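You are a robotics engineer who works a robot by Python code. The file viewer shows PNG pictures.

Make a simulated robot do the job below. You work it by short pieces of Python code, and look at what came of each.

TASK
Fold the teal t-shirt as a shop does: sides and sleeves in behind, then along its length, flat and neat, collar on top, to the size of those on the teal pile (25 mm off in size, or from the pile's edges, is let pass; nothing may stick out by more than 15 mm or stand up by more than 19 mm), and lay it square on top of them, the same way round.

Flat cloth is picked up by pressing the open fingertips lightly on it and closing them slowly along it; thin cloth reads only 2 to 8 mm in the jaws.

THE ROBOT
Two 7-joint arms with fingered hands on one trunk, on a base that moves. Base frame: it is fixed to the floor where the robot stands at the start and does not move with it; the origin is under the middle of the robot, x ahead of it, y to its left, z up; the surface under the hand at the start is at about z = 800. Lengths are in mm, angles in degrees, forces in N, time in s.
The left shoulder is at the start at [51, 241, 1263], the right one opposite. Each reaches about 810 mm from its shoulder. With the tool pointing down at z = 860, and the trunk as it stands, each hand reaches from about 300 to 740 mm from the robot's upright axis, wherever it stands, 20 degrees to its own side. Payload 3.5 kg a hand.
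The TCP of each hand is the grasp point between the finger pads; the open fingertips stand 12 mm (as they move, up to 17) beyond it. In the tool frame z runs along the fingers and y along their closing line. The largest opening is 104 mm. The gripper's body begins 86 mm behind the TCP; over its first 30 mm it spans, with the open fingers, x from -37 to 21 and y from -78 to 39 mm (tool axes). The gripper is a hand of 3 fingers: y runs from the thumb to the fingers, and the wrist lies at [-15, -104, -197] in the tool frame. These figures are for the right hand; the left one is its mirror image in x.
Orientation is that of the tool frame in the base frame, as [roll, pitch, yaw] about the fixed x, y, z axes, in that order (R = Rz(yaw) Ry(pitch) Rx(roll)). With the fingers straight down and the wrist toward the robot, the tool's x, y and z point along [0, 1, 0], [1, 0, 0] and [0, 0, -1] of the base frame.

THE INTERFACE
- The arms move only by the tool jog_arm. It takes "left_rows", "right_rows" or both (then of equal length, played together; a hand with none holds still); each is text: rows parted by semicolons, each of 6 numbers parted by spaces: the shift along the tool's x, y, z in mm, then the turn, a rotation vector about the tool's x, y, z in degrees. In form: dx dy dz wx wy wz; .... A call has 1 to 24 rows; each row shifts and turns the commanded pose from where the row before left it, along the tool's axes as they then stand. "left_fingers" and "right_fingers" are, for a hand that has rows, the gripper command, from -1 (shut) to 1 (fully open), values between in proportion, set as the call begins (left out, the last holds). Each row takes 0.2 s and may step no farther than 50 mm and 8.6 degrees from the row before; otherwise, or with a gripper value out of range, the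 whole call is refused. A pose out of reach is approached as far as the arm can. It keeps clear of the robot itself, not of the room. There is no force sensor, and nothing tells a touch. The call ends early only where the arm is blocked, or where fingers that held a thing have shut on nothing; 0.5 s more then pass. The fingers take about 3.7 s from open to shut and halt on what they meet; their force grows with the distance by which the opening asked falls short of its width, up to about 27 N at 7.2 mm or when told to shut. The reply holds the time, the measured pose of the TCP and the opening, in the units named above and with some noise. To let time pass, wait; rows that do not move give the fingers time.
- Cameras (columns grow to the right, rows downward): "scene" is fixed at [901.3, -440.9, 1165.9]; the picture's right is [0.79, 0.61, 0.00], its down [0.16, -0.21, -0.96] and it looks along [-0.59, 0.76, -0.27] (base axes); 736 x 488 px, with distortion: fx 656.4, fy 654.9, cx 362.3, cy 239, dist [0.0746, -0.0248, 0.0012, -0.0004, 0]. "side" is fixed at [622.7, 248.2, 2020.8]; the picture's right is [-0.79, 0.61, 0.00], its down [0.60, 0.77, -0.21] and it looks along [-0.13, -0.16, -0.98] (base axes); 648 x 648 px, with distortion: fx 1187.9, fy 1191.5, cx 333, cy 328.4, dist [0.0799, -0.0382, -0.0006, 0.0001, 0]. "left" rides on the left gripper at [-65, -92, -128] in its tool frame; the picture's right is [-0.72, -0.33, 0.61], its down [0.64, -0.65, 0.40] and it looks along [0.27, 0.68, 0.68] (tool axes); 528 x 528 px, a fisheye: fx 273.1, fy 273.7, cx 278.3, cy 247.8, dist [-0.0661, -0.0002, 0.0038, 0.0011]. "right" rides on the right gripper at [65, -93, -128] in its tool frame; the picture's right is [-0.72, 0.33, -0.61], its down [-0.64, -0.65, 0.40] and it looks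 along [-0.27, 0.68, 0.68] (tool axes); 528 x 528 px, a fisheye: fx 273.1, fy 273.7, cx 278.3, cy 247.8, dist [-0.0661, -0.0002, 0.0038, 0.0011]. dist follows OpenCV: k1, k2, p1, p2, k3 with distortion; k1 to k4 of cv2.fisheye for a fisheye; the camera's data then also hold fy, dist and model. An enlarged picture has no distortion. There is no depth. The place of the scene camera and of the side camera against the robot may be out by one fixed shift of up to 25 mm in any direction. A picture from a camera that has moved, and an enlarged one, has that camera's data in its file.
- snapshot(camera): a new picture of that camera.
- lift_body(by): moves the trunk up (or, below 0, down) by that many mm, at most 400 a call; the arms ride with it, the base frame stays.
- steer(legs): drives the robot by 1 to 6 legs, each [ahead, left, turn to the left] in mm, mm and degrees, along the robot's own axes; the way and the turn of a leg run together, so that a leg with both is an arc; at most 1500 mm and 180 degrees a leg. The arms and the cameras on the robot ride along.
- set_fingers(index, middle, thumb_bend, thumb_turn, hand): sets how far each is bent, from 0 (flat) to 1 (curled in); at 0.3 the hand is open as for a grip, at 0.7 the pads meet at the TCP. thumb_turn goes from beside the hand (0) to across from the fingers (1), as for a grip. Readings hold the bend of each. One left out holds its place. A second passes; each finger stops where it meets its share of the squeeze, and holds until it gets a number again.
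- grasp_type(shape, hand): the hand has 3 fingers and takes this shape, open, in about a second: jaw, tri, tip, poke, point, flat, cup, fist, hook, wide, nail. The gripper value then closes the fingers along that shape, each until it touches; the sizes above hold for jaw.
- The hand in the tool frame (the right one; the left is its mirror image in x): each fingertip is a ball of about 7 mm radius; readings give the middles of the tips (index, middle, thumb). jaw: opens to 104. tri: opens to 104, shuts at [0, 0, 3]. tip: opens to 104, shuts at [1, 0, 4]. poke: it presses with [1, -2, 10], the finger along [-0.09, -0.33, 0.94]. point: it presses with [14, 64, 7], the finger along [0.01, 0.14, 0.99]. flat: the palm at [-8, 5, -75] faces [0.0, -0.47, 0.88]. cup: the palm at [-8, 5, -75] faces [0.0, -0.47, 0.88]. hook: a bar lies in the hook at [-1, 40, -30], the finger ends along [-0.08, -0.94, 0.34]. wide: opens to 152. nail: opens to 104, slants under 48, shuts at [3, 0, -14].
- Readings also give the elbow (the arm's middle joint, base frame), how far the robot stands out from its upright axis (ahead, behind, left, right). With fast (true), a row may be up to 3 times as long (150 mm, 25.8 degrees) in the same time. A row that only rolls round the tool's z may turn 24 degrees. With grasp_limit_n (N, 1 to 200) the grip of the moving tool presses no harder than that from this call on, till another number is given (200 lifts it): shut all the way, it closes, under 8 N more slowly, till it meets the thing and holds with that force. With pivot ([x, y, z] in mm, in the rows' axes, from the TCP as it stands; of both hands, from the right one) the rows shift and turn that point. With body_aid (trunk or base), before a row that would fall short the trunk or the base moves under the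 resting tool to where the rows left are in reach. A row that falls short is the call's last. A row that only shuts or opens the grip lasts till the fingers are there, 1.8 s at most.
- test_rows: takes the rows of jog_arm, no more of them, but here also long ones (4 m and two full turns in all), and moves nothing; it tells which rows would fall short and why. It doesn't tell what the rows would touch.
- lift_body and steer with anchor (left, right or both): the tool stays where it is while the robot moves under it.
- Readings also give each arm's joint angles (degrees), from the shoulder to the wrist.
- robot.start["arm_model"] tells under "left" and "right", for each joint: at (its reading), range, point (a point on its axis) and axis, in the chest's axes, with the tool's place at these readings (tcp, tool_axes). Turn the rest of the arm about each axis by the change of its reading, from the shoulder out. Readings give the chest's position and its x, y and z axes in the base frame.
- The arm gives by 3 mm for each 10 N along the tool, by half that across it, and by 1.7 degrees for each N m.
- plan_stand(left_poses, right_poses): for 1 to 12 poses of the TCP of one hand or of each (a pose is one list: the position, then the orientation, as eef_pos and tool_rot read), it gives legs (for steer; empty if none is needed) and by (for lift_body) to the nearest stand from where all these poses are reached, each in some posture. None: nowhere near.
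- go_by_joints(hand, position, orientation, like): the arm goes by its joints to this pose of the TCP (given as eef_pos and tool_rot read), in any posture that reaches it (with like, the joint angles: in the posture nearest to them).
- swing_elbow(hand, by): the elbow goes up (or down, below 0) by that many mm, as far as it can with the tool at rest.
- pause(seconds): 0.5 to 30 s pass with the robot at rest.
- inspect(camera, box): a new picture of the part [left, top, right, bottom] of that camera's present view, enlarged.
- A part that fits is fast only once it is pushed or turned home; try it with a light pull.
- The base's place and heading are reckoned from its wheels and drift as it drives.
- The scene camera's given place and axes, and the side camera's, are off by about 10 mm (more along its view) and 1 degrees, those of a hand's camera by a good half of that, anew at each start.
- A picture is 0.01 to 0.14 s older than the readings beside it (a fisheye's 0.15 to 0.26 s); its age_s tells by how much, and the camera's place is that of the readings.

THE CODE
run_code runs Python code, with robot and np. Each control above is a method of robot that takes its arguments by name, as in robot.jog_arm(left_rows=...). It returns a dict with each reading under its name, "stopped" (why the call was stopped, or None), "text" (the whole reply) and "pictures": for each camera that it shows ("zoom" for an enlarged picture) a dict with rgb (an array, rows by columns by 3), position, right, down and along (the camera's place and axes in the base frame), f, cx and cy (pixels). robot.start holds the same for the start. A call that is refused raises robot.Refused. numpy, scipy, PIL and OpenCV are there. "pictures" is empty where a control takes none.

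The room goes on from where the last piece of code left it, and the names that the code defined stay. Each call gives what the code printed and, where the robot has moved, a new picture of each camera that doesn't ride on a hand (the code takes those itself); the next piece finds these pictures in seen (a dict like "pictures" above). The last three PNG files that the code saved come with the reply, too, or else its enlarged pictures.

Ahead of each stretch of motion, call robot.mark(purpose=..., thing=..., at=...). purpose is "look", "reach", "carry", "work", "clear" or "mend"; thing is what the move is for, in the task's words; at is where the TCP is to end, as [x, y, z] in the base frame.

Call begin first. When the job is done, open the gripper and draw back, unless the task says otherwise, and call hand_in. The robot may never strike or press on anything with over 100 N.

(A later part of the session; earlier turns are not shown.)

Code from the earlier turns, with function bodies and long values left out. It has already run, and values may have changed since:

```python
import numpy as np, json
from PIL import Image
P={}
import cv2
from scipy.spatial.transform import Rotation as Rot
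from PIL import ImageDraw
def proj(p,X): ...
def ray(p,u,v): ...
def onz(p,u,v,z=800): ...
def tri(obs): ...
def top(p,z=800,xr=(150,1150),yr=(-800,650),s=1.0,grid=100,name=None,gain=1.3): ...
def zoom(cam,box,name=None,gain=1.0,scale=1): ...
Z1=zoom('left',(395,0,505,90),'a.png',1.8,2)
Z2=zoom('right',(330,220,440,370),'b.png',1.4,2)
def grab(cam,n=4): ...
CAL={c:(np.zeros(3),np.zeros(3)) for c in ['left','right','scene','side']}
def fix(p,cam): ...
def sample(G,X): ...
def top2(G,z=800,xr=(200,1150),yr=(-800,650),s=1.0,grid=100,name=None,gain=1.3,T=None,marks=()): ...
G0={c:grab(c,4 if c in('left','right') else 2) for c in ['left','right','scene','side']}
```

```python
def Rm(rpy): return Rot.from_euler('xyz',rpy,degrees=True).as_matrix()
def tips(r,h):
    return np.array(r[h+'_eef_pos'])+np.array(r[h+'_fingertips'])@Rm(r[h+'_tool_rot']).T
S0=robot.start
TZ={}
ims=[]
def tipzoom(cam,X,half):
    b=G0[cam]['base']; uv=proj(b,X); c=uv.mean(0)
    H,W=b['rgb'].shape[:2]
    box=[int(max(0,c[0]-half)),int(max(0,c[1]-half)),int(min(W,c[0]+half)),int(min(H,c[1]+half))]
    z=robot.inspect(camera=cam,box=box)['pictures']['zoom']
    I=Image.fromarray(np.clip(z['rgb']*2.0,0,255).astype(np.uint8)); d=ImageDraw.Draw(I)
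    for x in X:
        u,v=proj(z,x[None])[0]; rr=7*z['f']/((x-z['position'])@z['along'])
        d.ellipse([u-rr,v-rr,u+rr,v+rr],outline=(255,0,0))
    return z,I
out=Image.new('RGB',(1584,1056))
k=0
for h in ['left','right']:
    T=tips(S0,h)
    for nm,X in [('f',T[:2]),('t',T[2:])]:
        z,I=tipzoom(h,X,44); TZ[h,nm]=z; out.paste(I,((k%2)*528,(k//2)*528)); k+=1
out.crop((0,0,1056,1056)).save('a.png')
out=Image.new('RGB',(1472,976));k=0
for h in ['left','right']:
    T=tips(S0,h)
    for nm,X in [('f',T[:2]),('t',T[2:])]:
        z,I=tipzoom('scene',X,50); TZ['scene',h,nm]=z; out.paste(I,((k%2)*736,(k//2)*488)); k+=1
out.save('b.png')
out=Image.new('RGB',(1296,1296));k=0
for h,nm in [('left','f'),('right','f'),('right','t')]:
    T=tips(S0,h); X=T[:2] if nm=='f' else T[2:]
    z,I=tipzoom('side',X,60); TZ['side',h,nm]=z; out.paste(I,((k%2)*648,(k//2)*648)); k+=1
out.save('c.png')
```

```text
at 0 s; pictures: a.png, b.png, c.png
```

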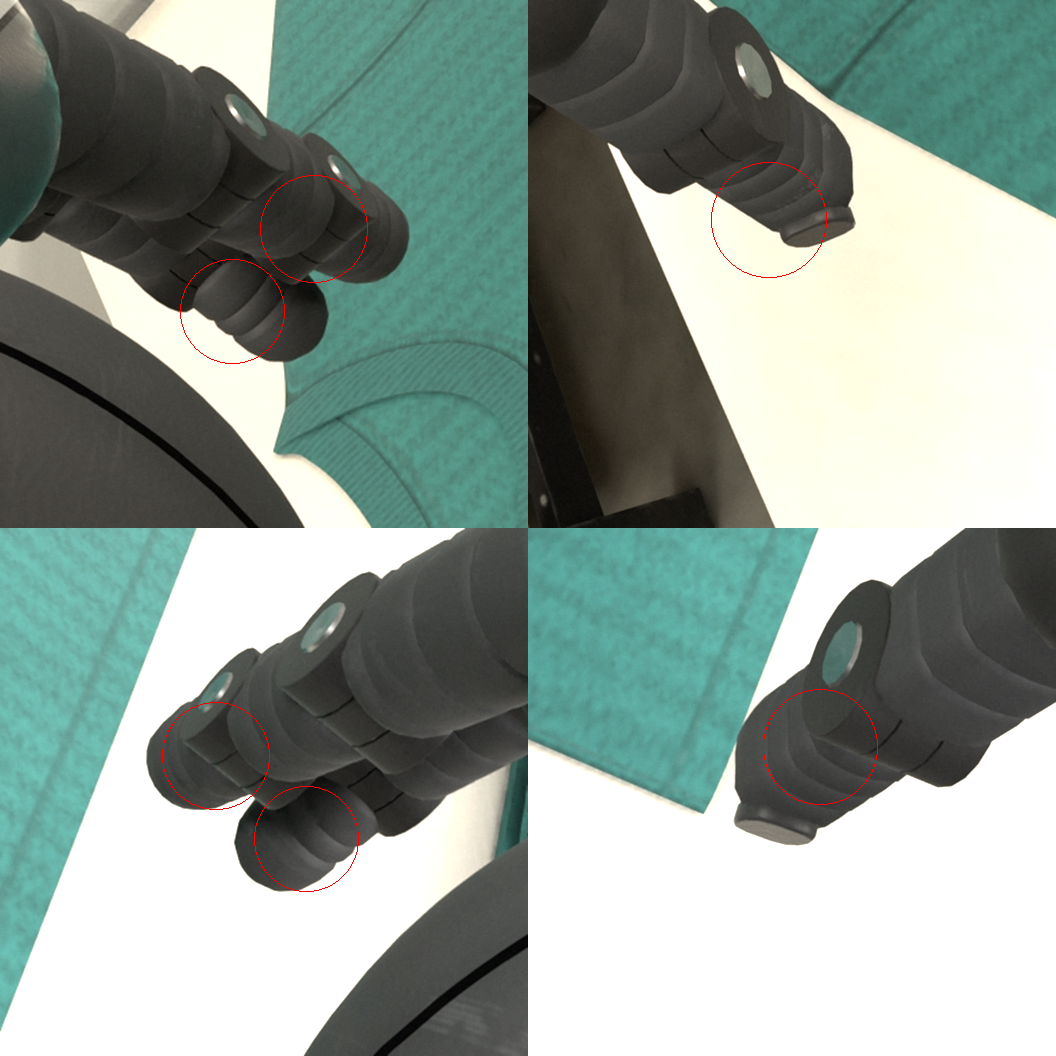

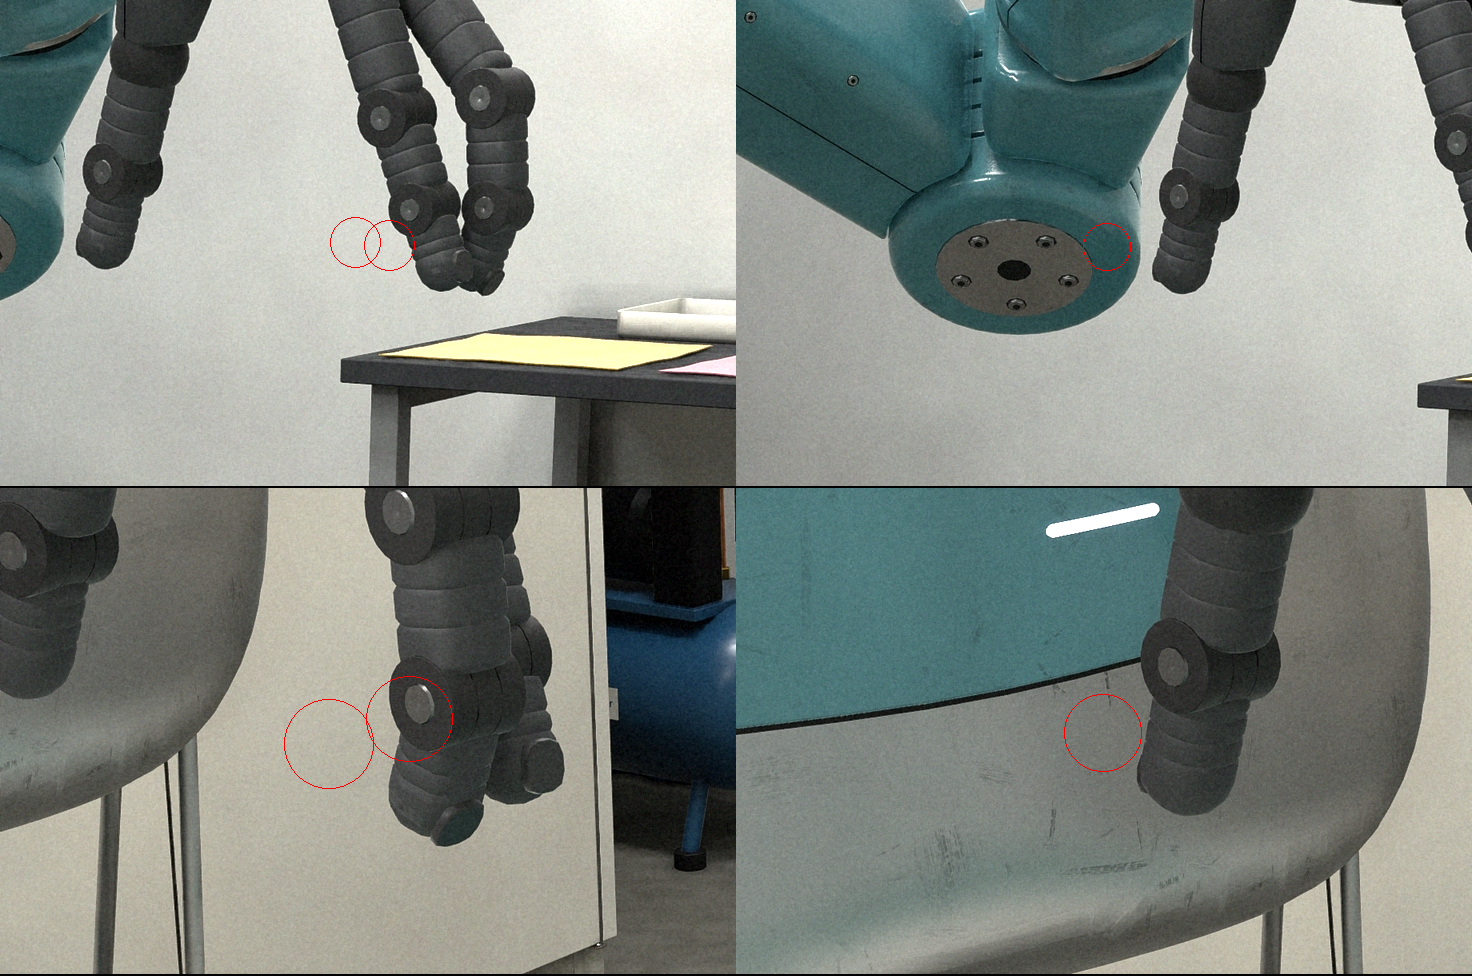

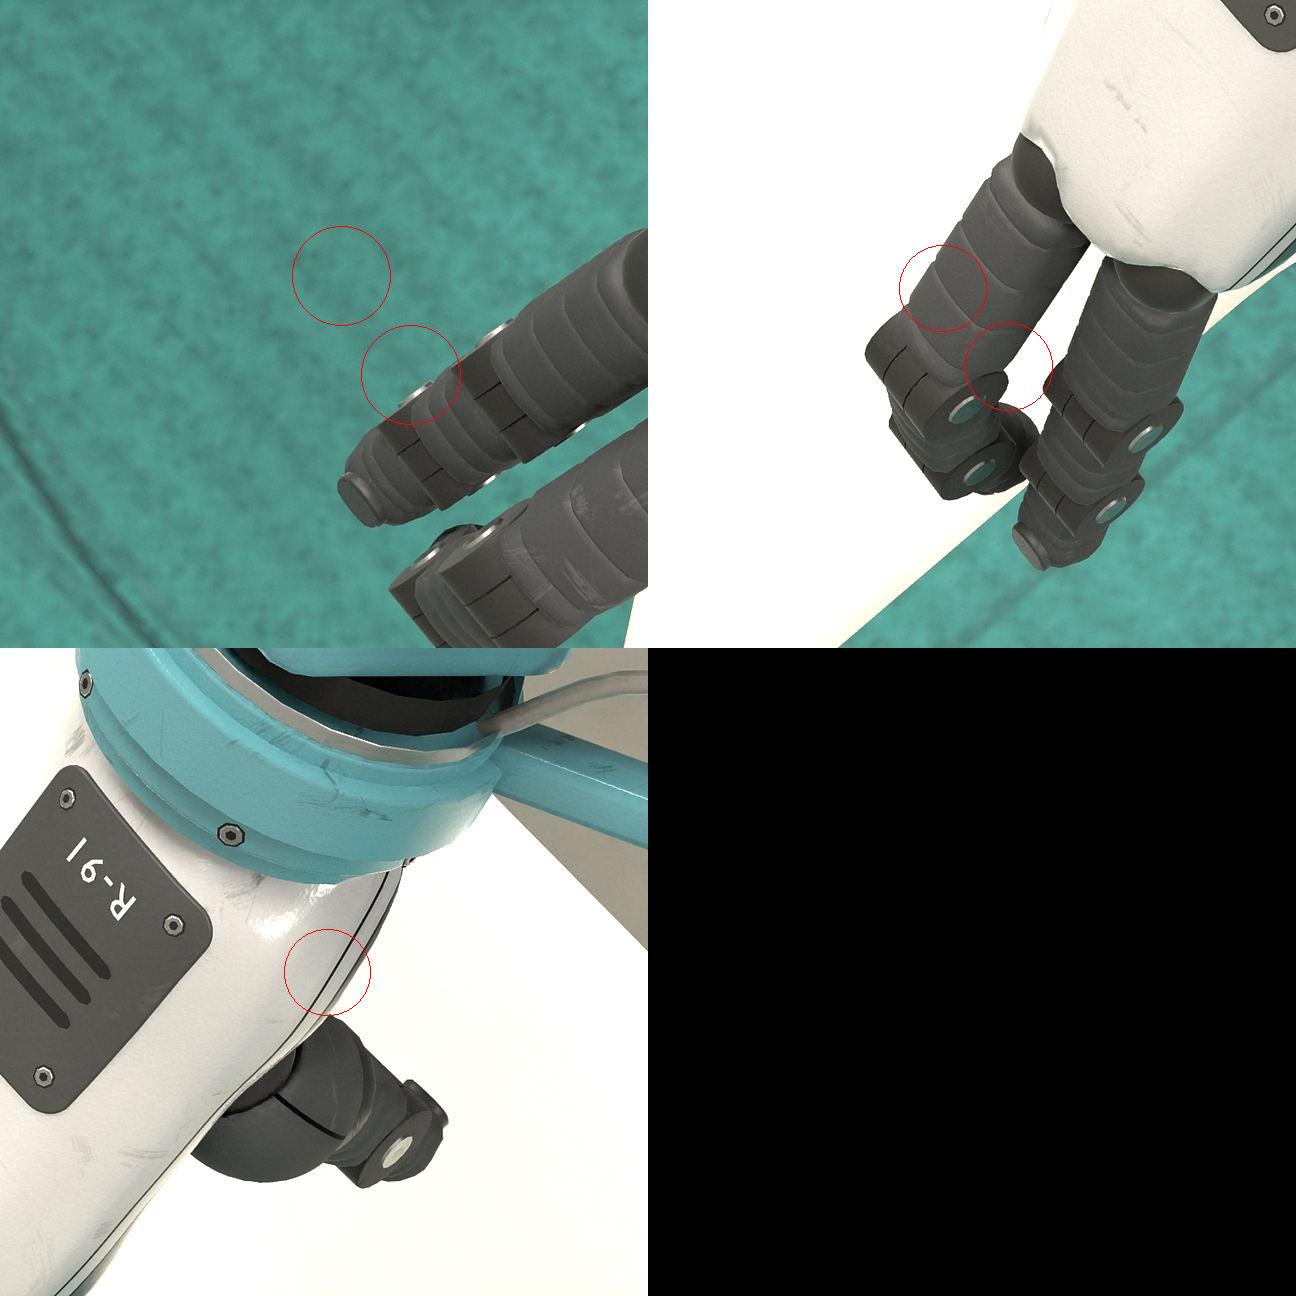

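```python
from scipy.optimize import least_squares
TL,TR=tips(S0,'left'),tips(S0,'right')
tipobs=[('left',TZ['left','f'],TL[0],355,229),('left',TZ['left','f'],TL[1],276,311),('left',TZ['left','t'],TL[2],268,165),
('right',TZ['right','f'],TR[0],200,228),('right',TZ['right','f'],TR[1],287,312),('right',TZ['right','t'],TR[2],264,244),
('scene',TZ['scene','left','f'],TL[0],440,265),('scene',TZ['scene','left','f'],TL[1],482,268),('scene',TZ['scene','left','t'],TL[2],448,268),
('scene',TZ['scene','right','f'],TR[1],434,307),('scene',TZ['scene','right','f'],TR[0],522,275),('scene',TZ['scene','right','t'],TR[2],451,285),
('side',TZ['side','left','f'],TL[0],392,478),('side',TZ['side','right','f'],TR[0],417,527),('side',TZ['side','right','f'],TR[1],347,448),('side',TZ['side','right','t'],TR[2],398,487)]
tv={'left':dict(gear=(322.5,518),hemF=(800,220),pitF=(389,265),slF=(266,146),pitN=(436,753),slN=(337,890),slN2=(460,796),colF=(126,465),tNL=(126,920),D=(414,586)),
'right':dict(gear=(319,525.5),hemF=(801,227),pitF=(386,271),slF=(261,150),colF=(121,470),hemN=(849,722),tNR=(1409,807),tFL=(47,171),D=(412,596)),
'scene':dict(gear=(324.5,492),colF=(129,430),slN=(338,868),tNL=(131,888),D=(417,562)),
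'side':dict(pitN=(405,751),slN2=(429,796),hemN=(819,716),D=(386,580))}
names=sorted({n for v in tv.values() for n in v})
pobs=[]
for c,v in tv.items():
    b=fix(G0[c]['base'],c)
    for n,(col,row) in v.items():
        uv=proj(b,np.array([[1150-row,650-col,800.]]))[0]; pobs.append((c,G0[c]['base'],n,uv[0],uv[1]))
cams=['left','right','scene','side']
def rayres(p,u,v,X):
    w=ray(p,u,v); return np.cross(w,X-p['position'])
def setcal(x):
    for i,c in enumerate(cams): CAL[c]=(x[6*i:6*i+3].copy(),np.radians(x[6*i+3:6*i+6]))
def res(x):
    setcal(x); zt=x[24]; pts={n:np.array([x[25+2*i],x[26+2*i],zt+(0 if n[0]=='t' else 2)]) for i,n in enumerate(names)}
    r=[]
    for c,p,X,u,v in tipobs: r+=list(rayres(fix(p,c),u,v,X)/1.2)
    for c,p,n,u,v in pobs: r+=list(rayres(fix(p,c),u,v,pts[n])/(2 if n in('slN2','pitN','pitF','slF') else 1.0))
    for i,c in enumerate(cams):
        r+=list(x[6*i:6*i+3]/(4 if i<2 else 18))+list(x[6*i+3:6*i+6]/(0.5 if i<2 else 0.8))
    r.append((zt-800)/10)
    return np.array(r)
x0=np.zeros(25+2*len(names)); x0[24]=800
for i,n in enumerate(names):
    for c in cams:
        if n in tv[c]: x0[25+2*i]=1150-tv[c][n][1]; x0[26+2*i]=650-tv[c][n][0]; break
sol=least_squares(res,x0); x=sol.x; setcal(x); print(sol.cost,len(sol.fun))
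print(x[:24].reshape(4,6).round(2),x[24]); cov=np.linalg.inv(sol.jac.T@sol.jac); print('sd z',cov[24,24]**.5)
PT={n:x[25+2*i:27+2*i] for i,n in enumerate(names)}
for n in names: print(n,PT[n].round(1))
for a,b in [('tNL','tNR'),('tNL','tFL'),('hemN','hemF'),('pitN','pitF'),('pitN','hemN'),('pitF','hemF')]:
    d=PT[b]-PT[a]; print(a,b,np.linalg.norm(d).round(1),np.degrees(np.arctan2(d[1],d[0])).round(2))
```

```text
17.151496835706507 157
[[ -4.67   0.38 -11.71   0.03   0.06   0.7 ]
 [  3.18  -1.24   1.49  -0.17  -0.1    0.51]
 [-18.92  -4.67  18.85   0.32  -0.18  -0.12]
 [  2.02 -22.16   3.32   0.25  -0.59  -0.51]] 802.1104920419956
sd z 1.4598010666720305
D [558.7 236.6]
colF [687.4 528.5]
gear [628.7 328.7]
hemF [ 919.4 -153.4]
hemN [ 428.3 -197.7]
pitF [882.2 259.3]
pitN [389.4 215.8]
slF [1004.2  382.9]
slN [251.3 317.1]
slN2 [345.2 191.7]
tFL [991.  603.9]
tNL [223.  534.3]
tNR [ 340.9 -748.7]
tNL tNR 1288.3 -84.75
tNL tFL 771.1 5.18
hemN hemF 493.1 5.15
pitN pitF 494.8 5.04
pitN hemN 415.3 -84.62
pitF hemF 414.4 -84.85
at 0 s; pictures: none, as the robot has not moved
```

```python
A=np.radians(5.17); RT=Rot.from_euler('z',A).as_matrix()
def T2B(Q): return np.asarray(Q,float)@RT.T
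def B2T(Q): return np.asarray(Q,float)@RT
top2(G0['left'],z=804,xr=(250,1100),yr=(-300,560),s=1.4,grid=50,T=T2B,name='a.png')
z1=fix(Z1,'left'); z2=fix(Z2,'right')
for z in [802,820,835,845,855,865]:
    print(z,'nearL top',B2T(onz(z1,578/2,512/2,z)).round(),'farL top',B2T(onz(z1,104/2,634/2,z)).round(),'nearR top (right cam)',B2T(onz(z2,640/2,858/2,z)).round(), 'gear',B2T(onz(z1,457/2,405/2,z)).round())
print('bottom nearL',B2T(onz(z1,530/2,615/2,808)).round(),'farL',B2T(onz(z1,116/2,696/2,804)).round(),'nearR',B2T(onz(z2,540/2,858/2,808)).round(),B2T(onz(z1,1050/2,124/2,810)).round())
top2(G0['left'],z=848,xr=(600,1100),yr=(-800,-300),s=2,grid=50,T=T2B,name='b.png',gain=1.6)
top2(G0['right'],z=848,xr=(600,1100),yr=(-800,-300),s=2,grid=50,T=T2B,name='c.png',gain=1.3)
```

```text
802 nearL top [ 699. -499.  802.] farL top [1051. -506.  802.] nearR top (right cam) [ 693. -780.  802.] gear [ 873. -651.  802.]
820 nearL top [ 683. -469.  820.] farL top [1019. -476.  820.] nearR top (right cam) [ 677. -745.  820.] gear [ 849. -614.  820.]
835 nearL top [ 669. -443.  835.] farL top [ 993. -450.  835.] nearR top (right cam) [ 664. -716.  835.] gear [ 829. -583.  835.]
845 nearL top [ 659. -426.  845.] farL top [ 976. -433.  845.] nearR top (right cam) [ 655. -697.  845.] gear [ 816. -563.  845.]
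855 nearL top [ 650. -409.  855.] farL top [ 959. -415.  855.] nearR top (right cam) [ 645. -678.  855.] gear [ 802. -542.  855.]
865 nearL top [ 641. -392.  865.] farL top [ 941. -398.  865.] nearR top (right cam) [ 636. -659.  865.] gear [ 789. -522.  865.]
bottom nearL [ 661. -411.  808.] farL [ 956. -417.  804.] nearR [ 654. -687.  808.] [ 646. -677.  810.]
at 0 s; pictures: a.png, b.png, c.png
```

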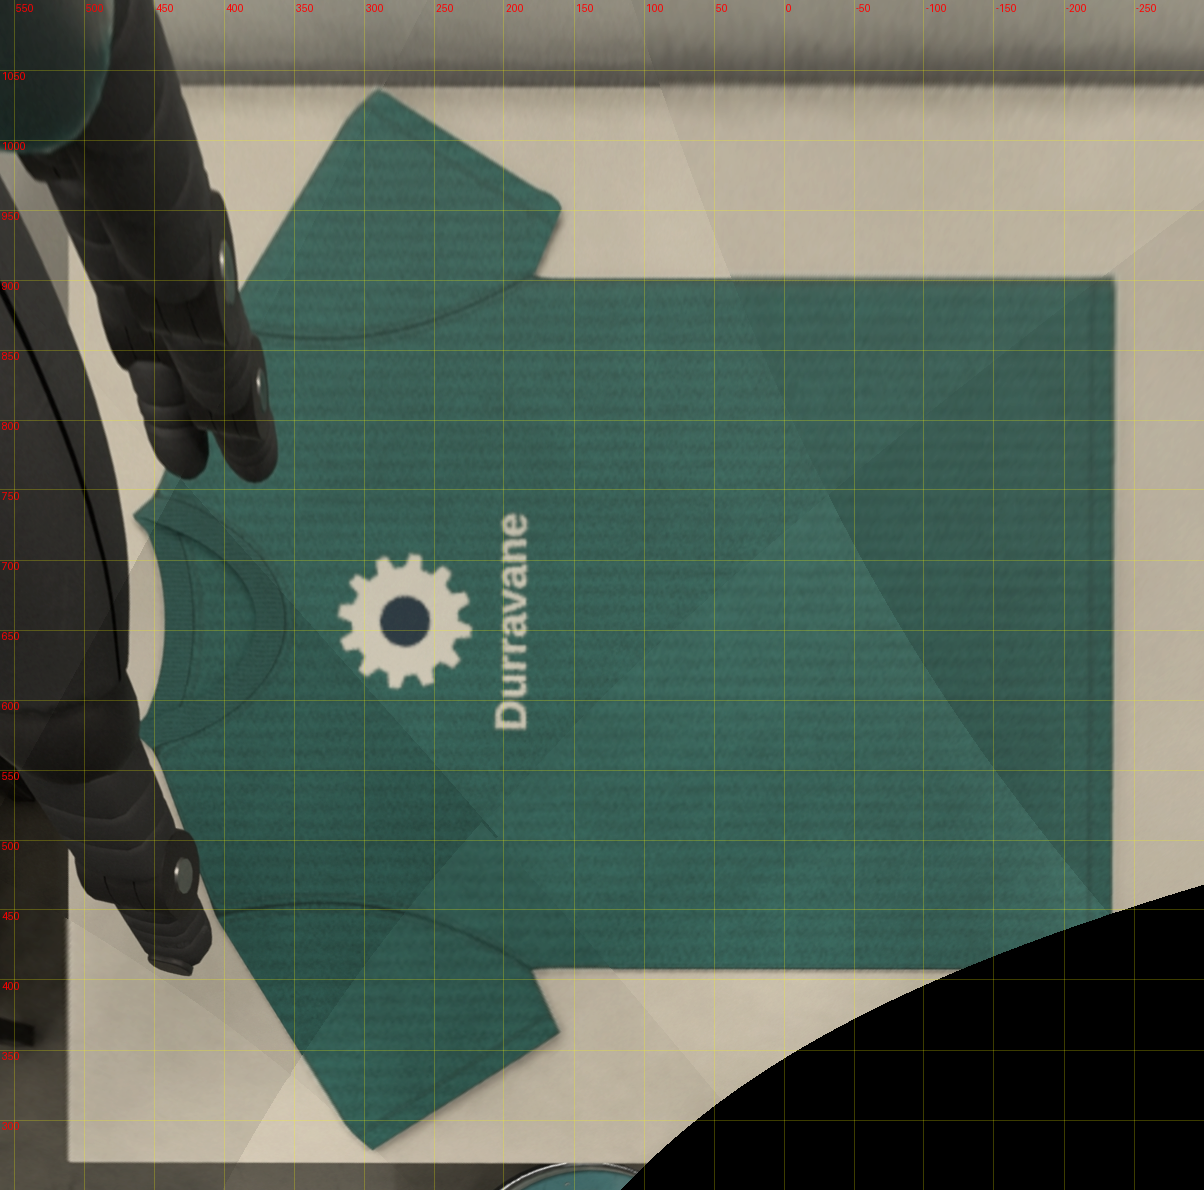

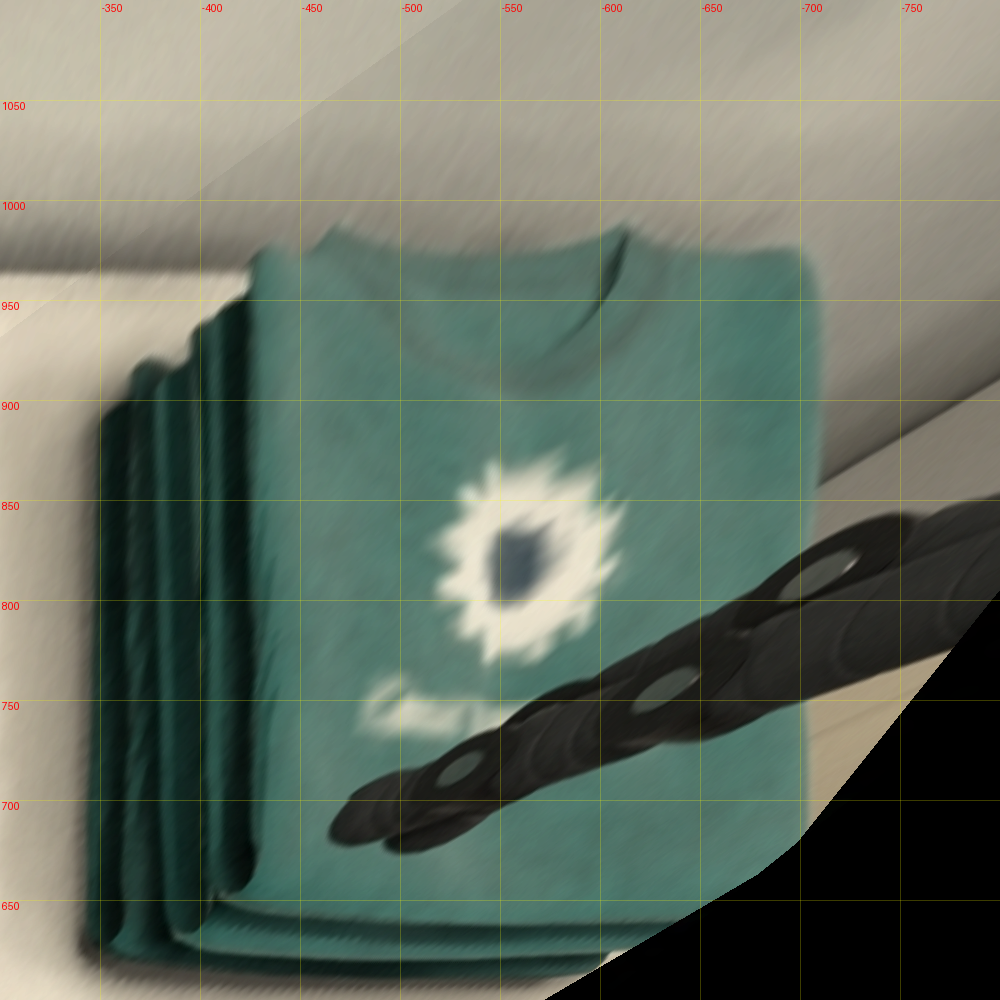

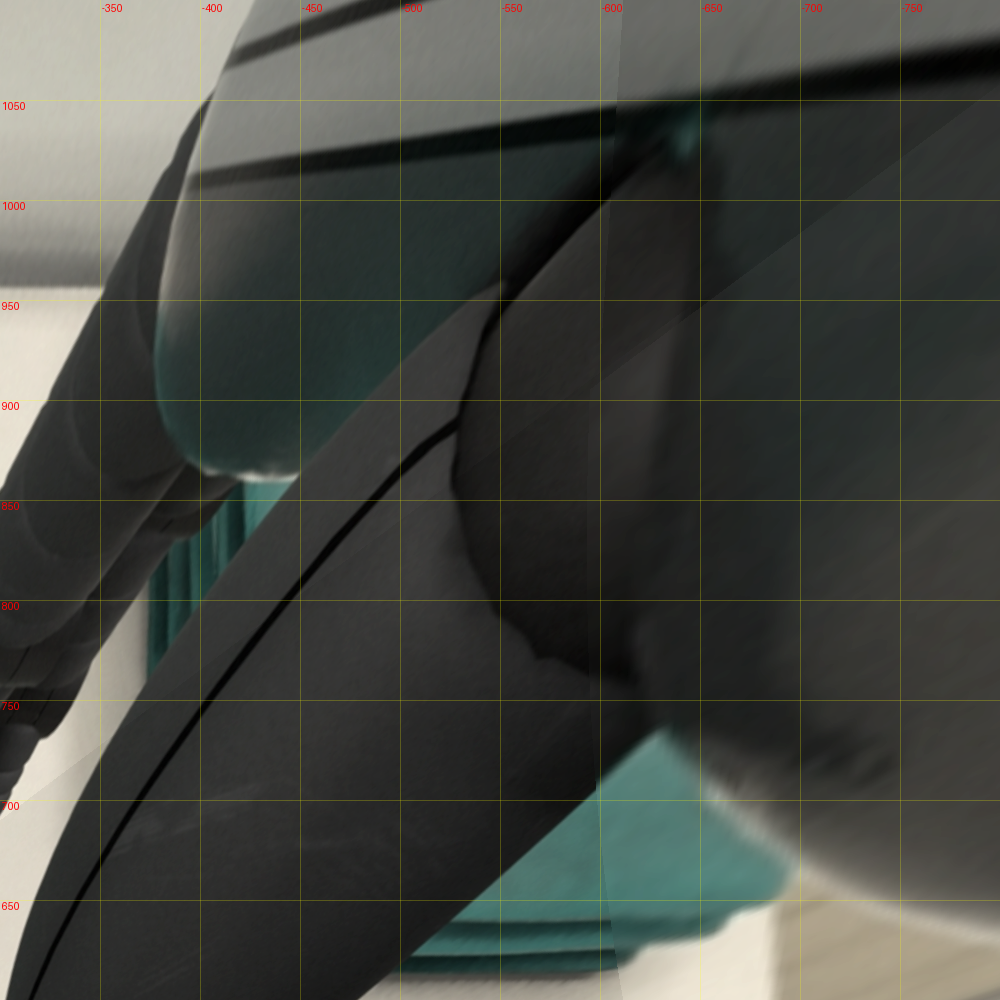

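```python
zoom('scene',(320,280,440,360),'a.png',1.8,2)
zoom('side',(470,370,580,480),'b.png',1.4,1)
zoom('right',(140,40,200,100),'c.png',1.3,2);
```

```text
at 0 s; pictures: a.png, b.png, c.png
```

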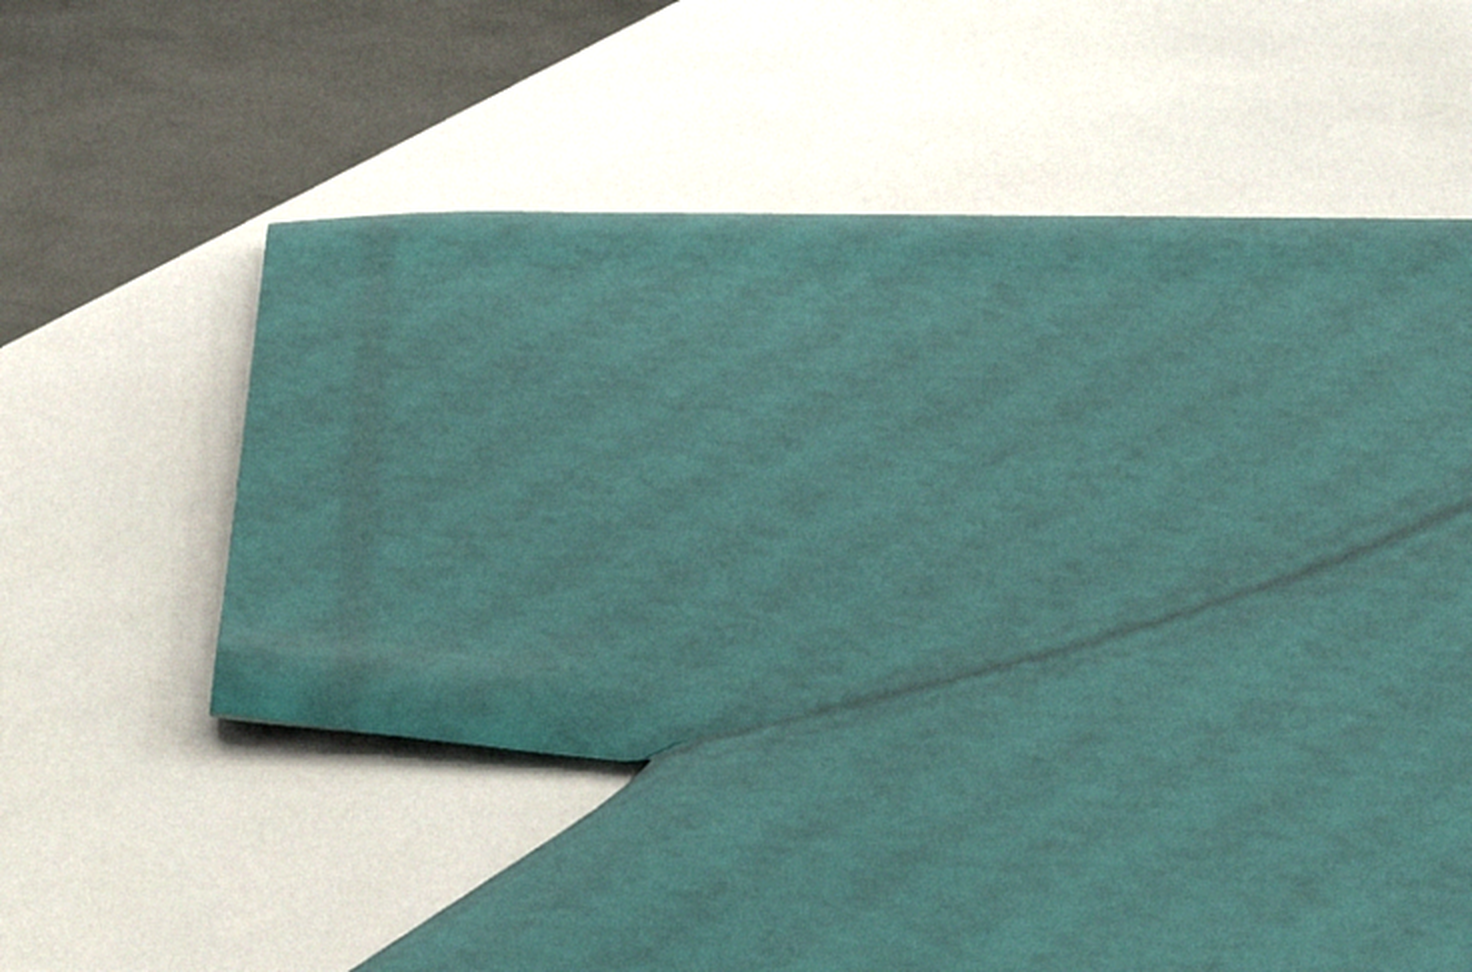

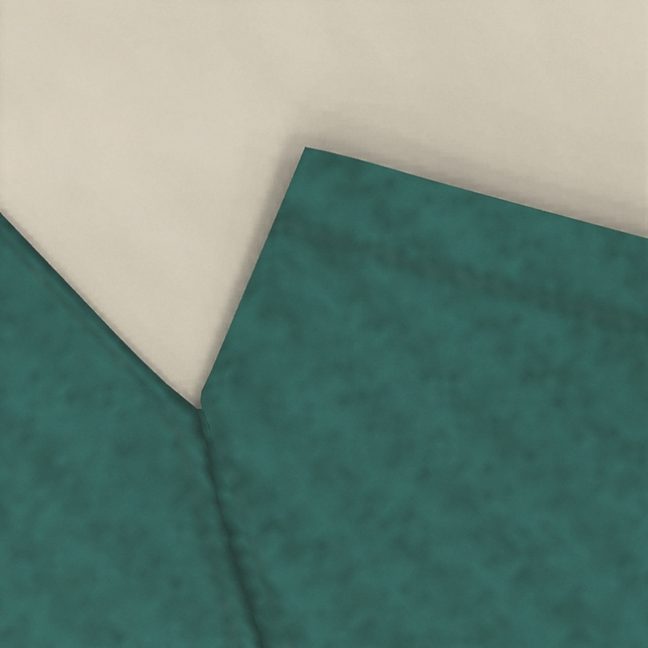

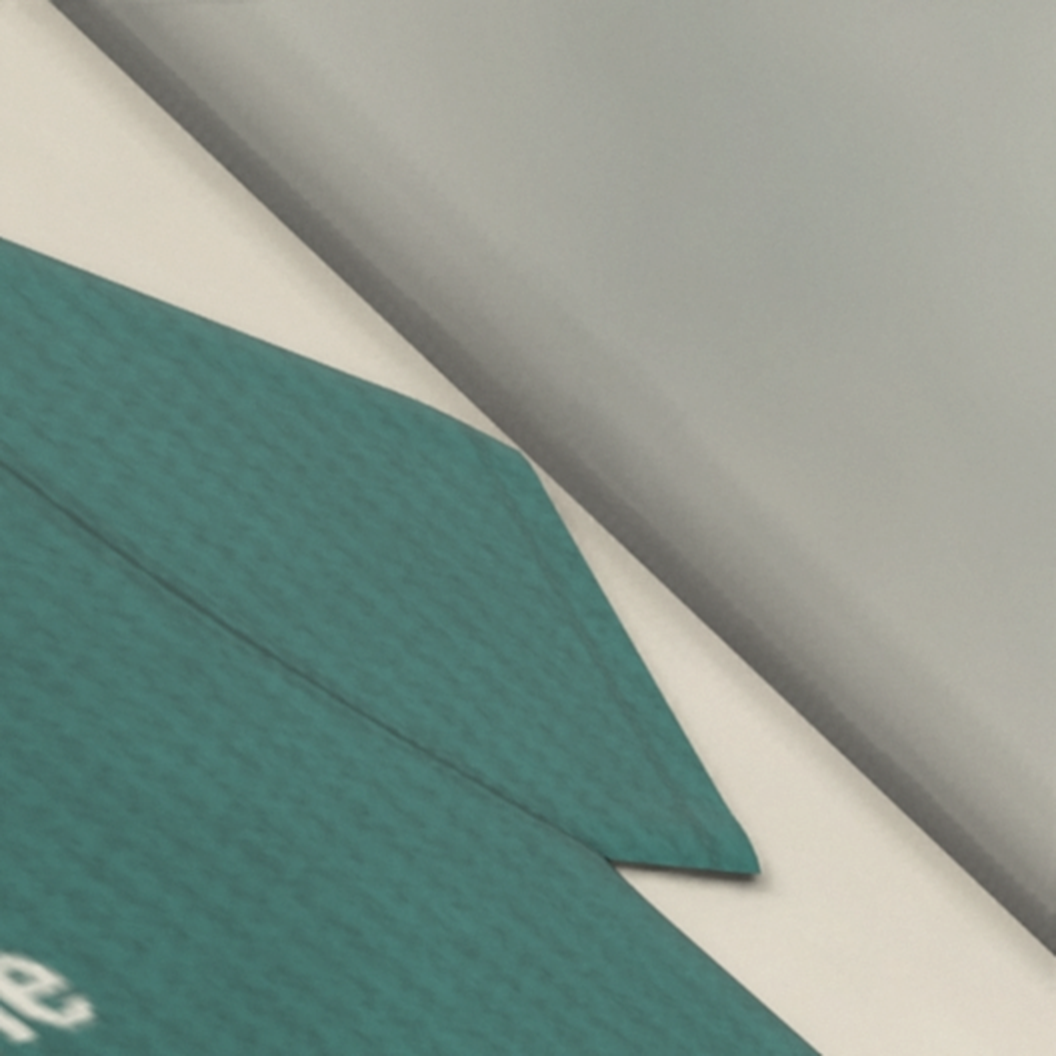

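```python
zoom('left',(250,250,320,330),'a.png',2.0,2)
zoom('right',(180,350,240,410),'b.png',1.5,2)
zoom('left',(415,280,485,400),'c.png',1.8,2);
```

```text
at 0 s; pictures: a.png, b.png, c.png
```

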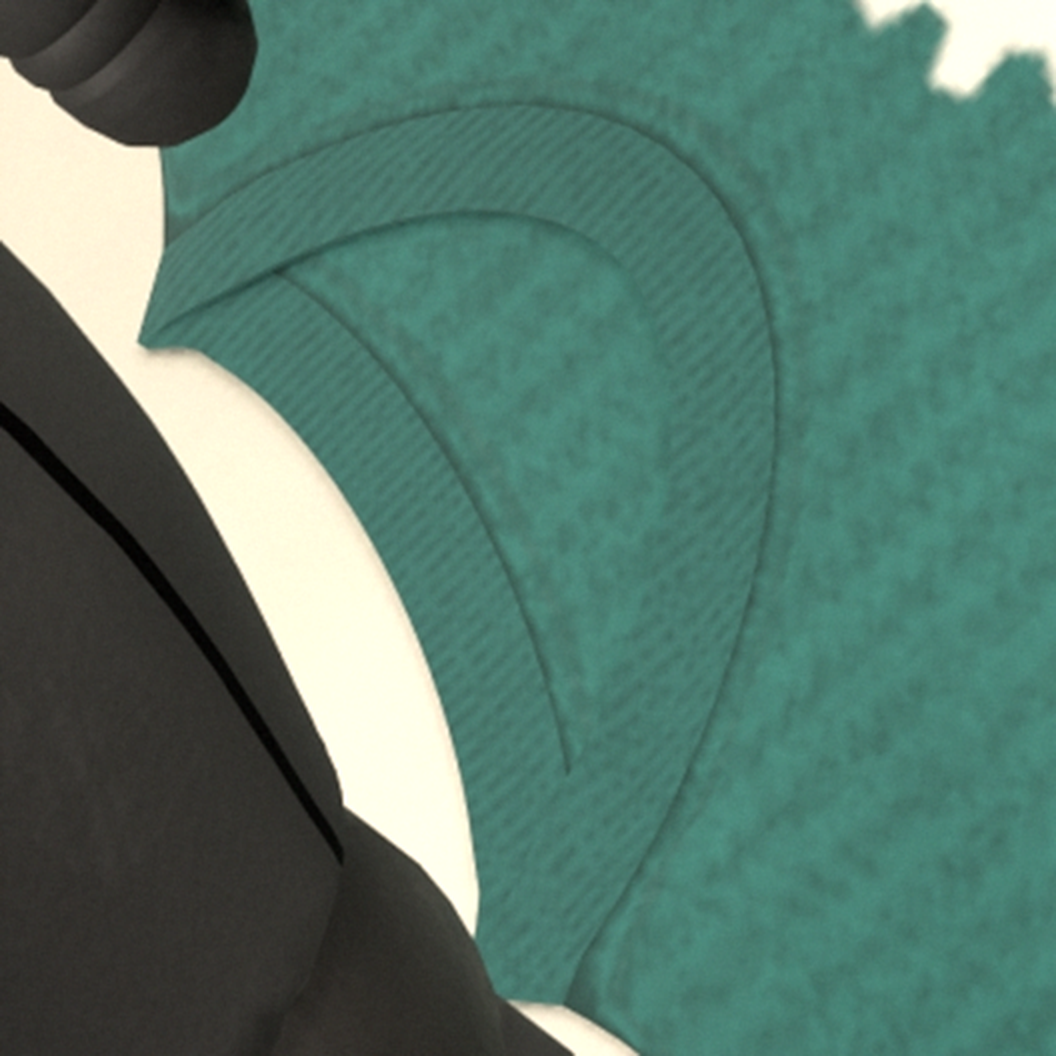

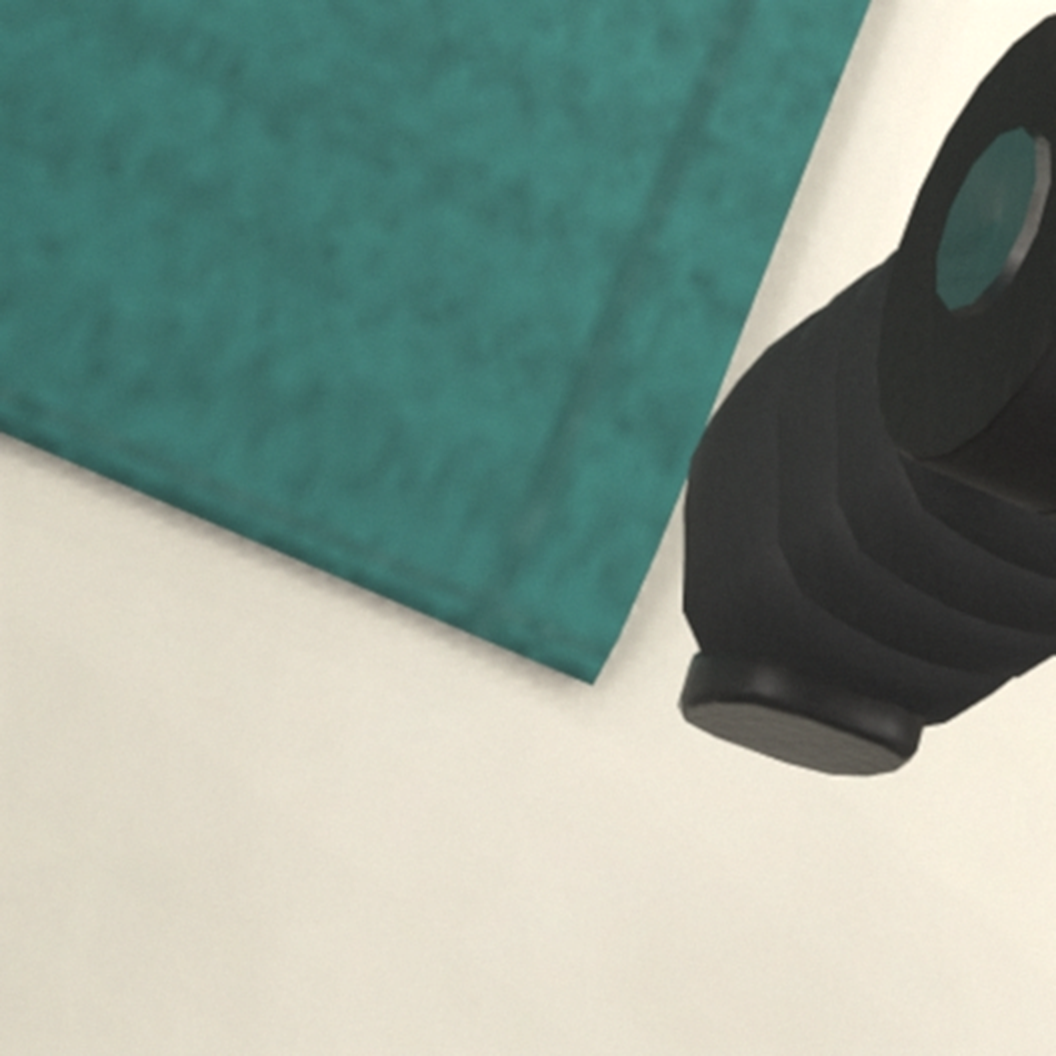

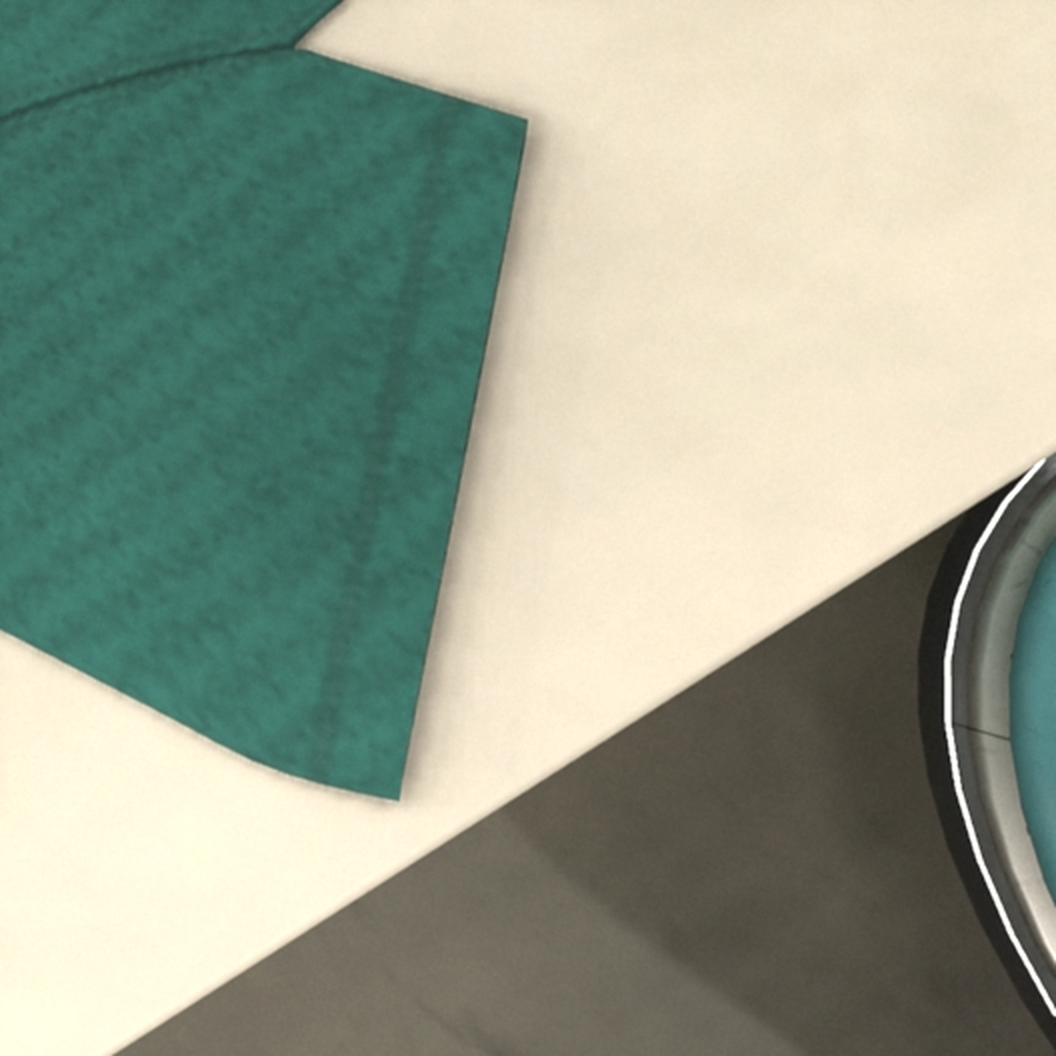

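```python
import time
R0=np.array([[0,1,0],[1,0,0],[0,0,-1.]]).T
def ori(yaw=0,tilt=0,roll=0):
    # table frame: yaw about z; tilt>0 points the fingers forward (along the hand's heading); roll>0 points them to the hand's left
    return RT@Rot.from_euler('z',yaw,degrees=True).as_matrix()@Rot.from_euler('y',-tilt,degrees=True).as_matrix()@Rot.from_euler('x',roll,degrees=True).as_matrix()@R0
def pose(u,v,z,yaw=0,tilt=0,roll=0): return (T2B([u,v,z]),ori(yaw,tilt,roll))
def p6(p): return [float(a) for a in list(p[0])+list(Rot.from_matrix(p[1]).as_euler('xyz',degrees=True))]
def ps(L,Rr):
    r=robot.plan_stand(left_poses=[p6(p) for p in L],right_poses=[p6(p) for p in Rr]); return r['text']
print(ps([pose(514,400,816)],[pose(514,-215,816)]))
print(ps([pose(610,400,816),pose(600,400,825,0,-40)],[pose(610,-215,816),pose(600,-215,825,0,-40)]))
print(ps([pose(796,400,816)],[pose(796,-215,816)]))
for t in [30,50,70]:
    print(t,ps([pose(950,-430,1190,0,t),pose(660,-430,875,0,50)],[pose(950,-665,1190,0,t),pose(660,-665,875,0,50)]))
for u in [800,900,1000,1100]:
    print(u,ps([pose(u,240,816)],[pose(u,-240,816)]))
zoom('scene',(0,100,330,488),'a.png',2.0,2)
zoom('side',(400,0,648,400),'b.png',1.6,1);
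```

```text
legs: []
by: 0.0
legs: [[150.0, 0.0, 0.0]]
by: -100.0
legs: [[150.0, 75.0, 0.0]]
by: -100.0
30 legs: [[225.0, -450.0, 0.0]]
by: -100.0
50 legs: [[225.0, -450.0, 0.0]]
by: -100.0
70 legs: [[225.0, -450.0, 0.0]]
by: -100.0
800 legs: [[150.0, 75.0, 0.0]]
by: -100.0
900 legs: None
by: None
1000 legs: None
by: None
1100 legs: None
by: None
at 0 s; pictures: scene, side, a.png, b.png
```

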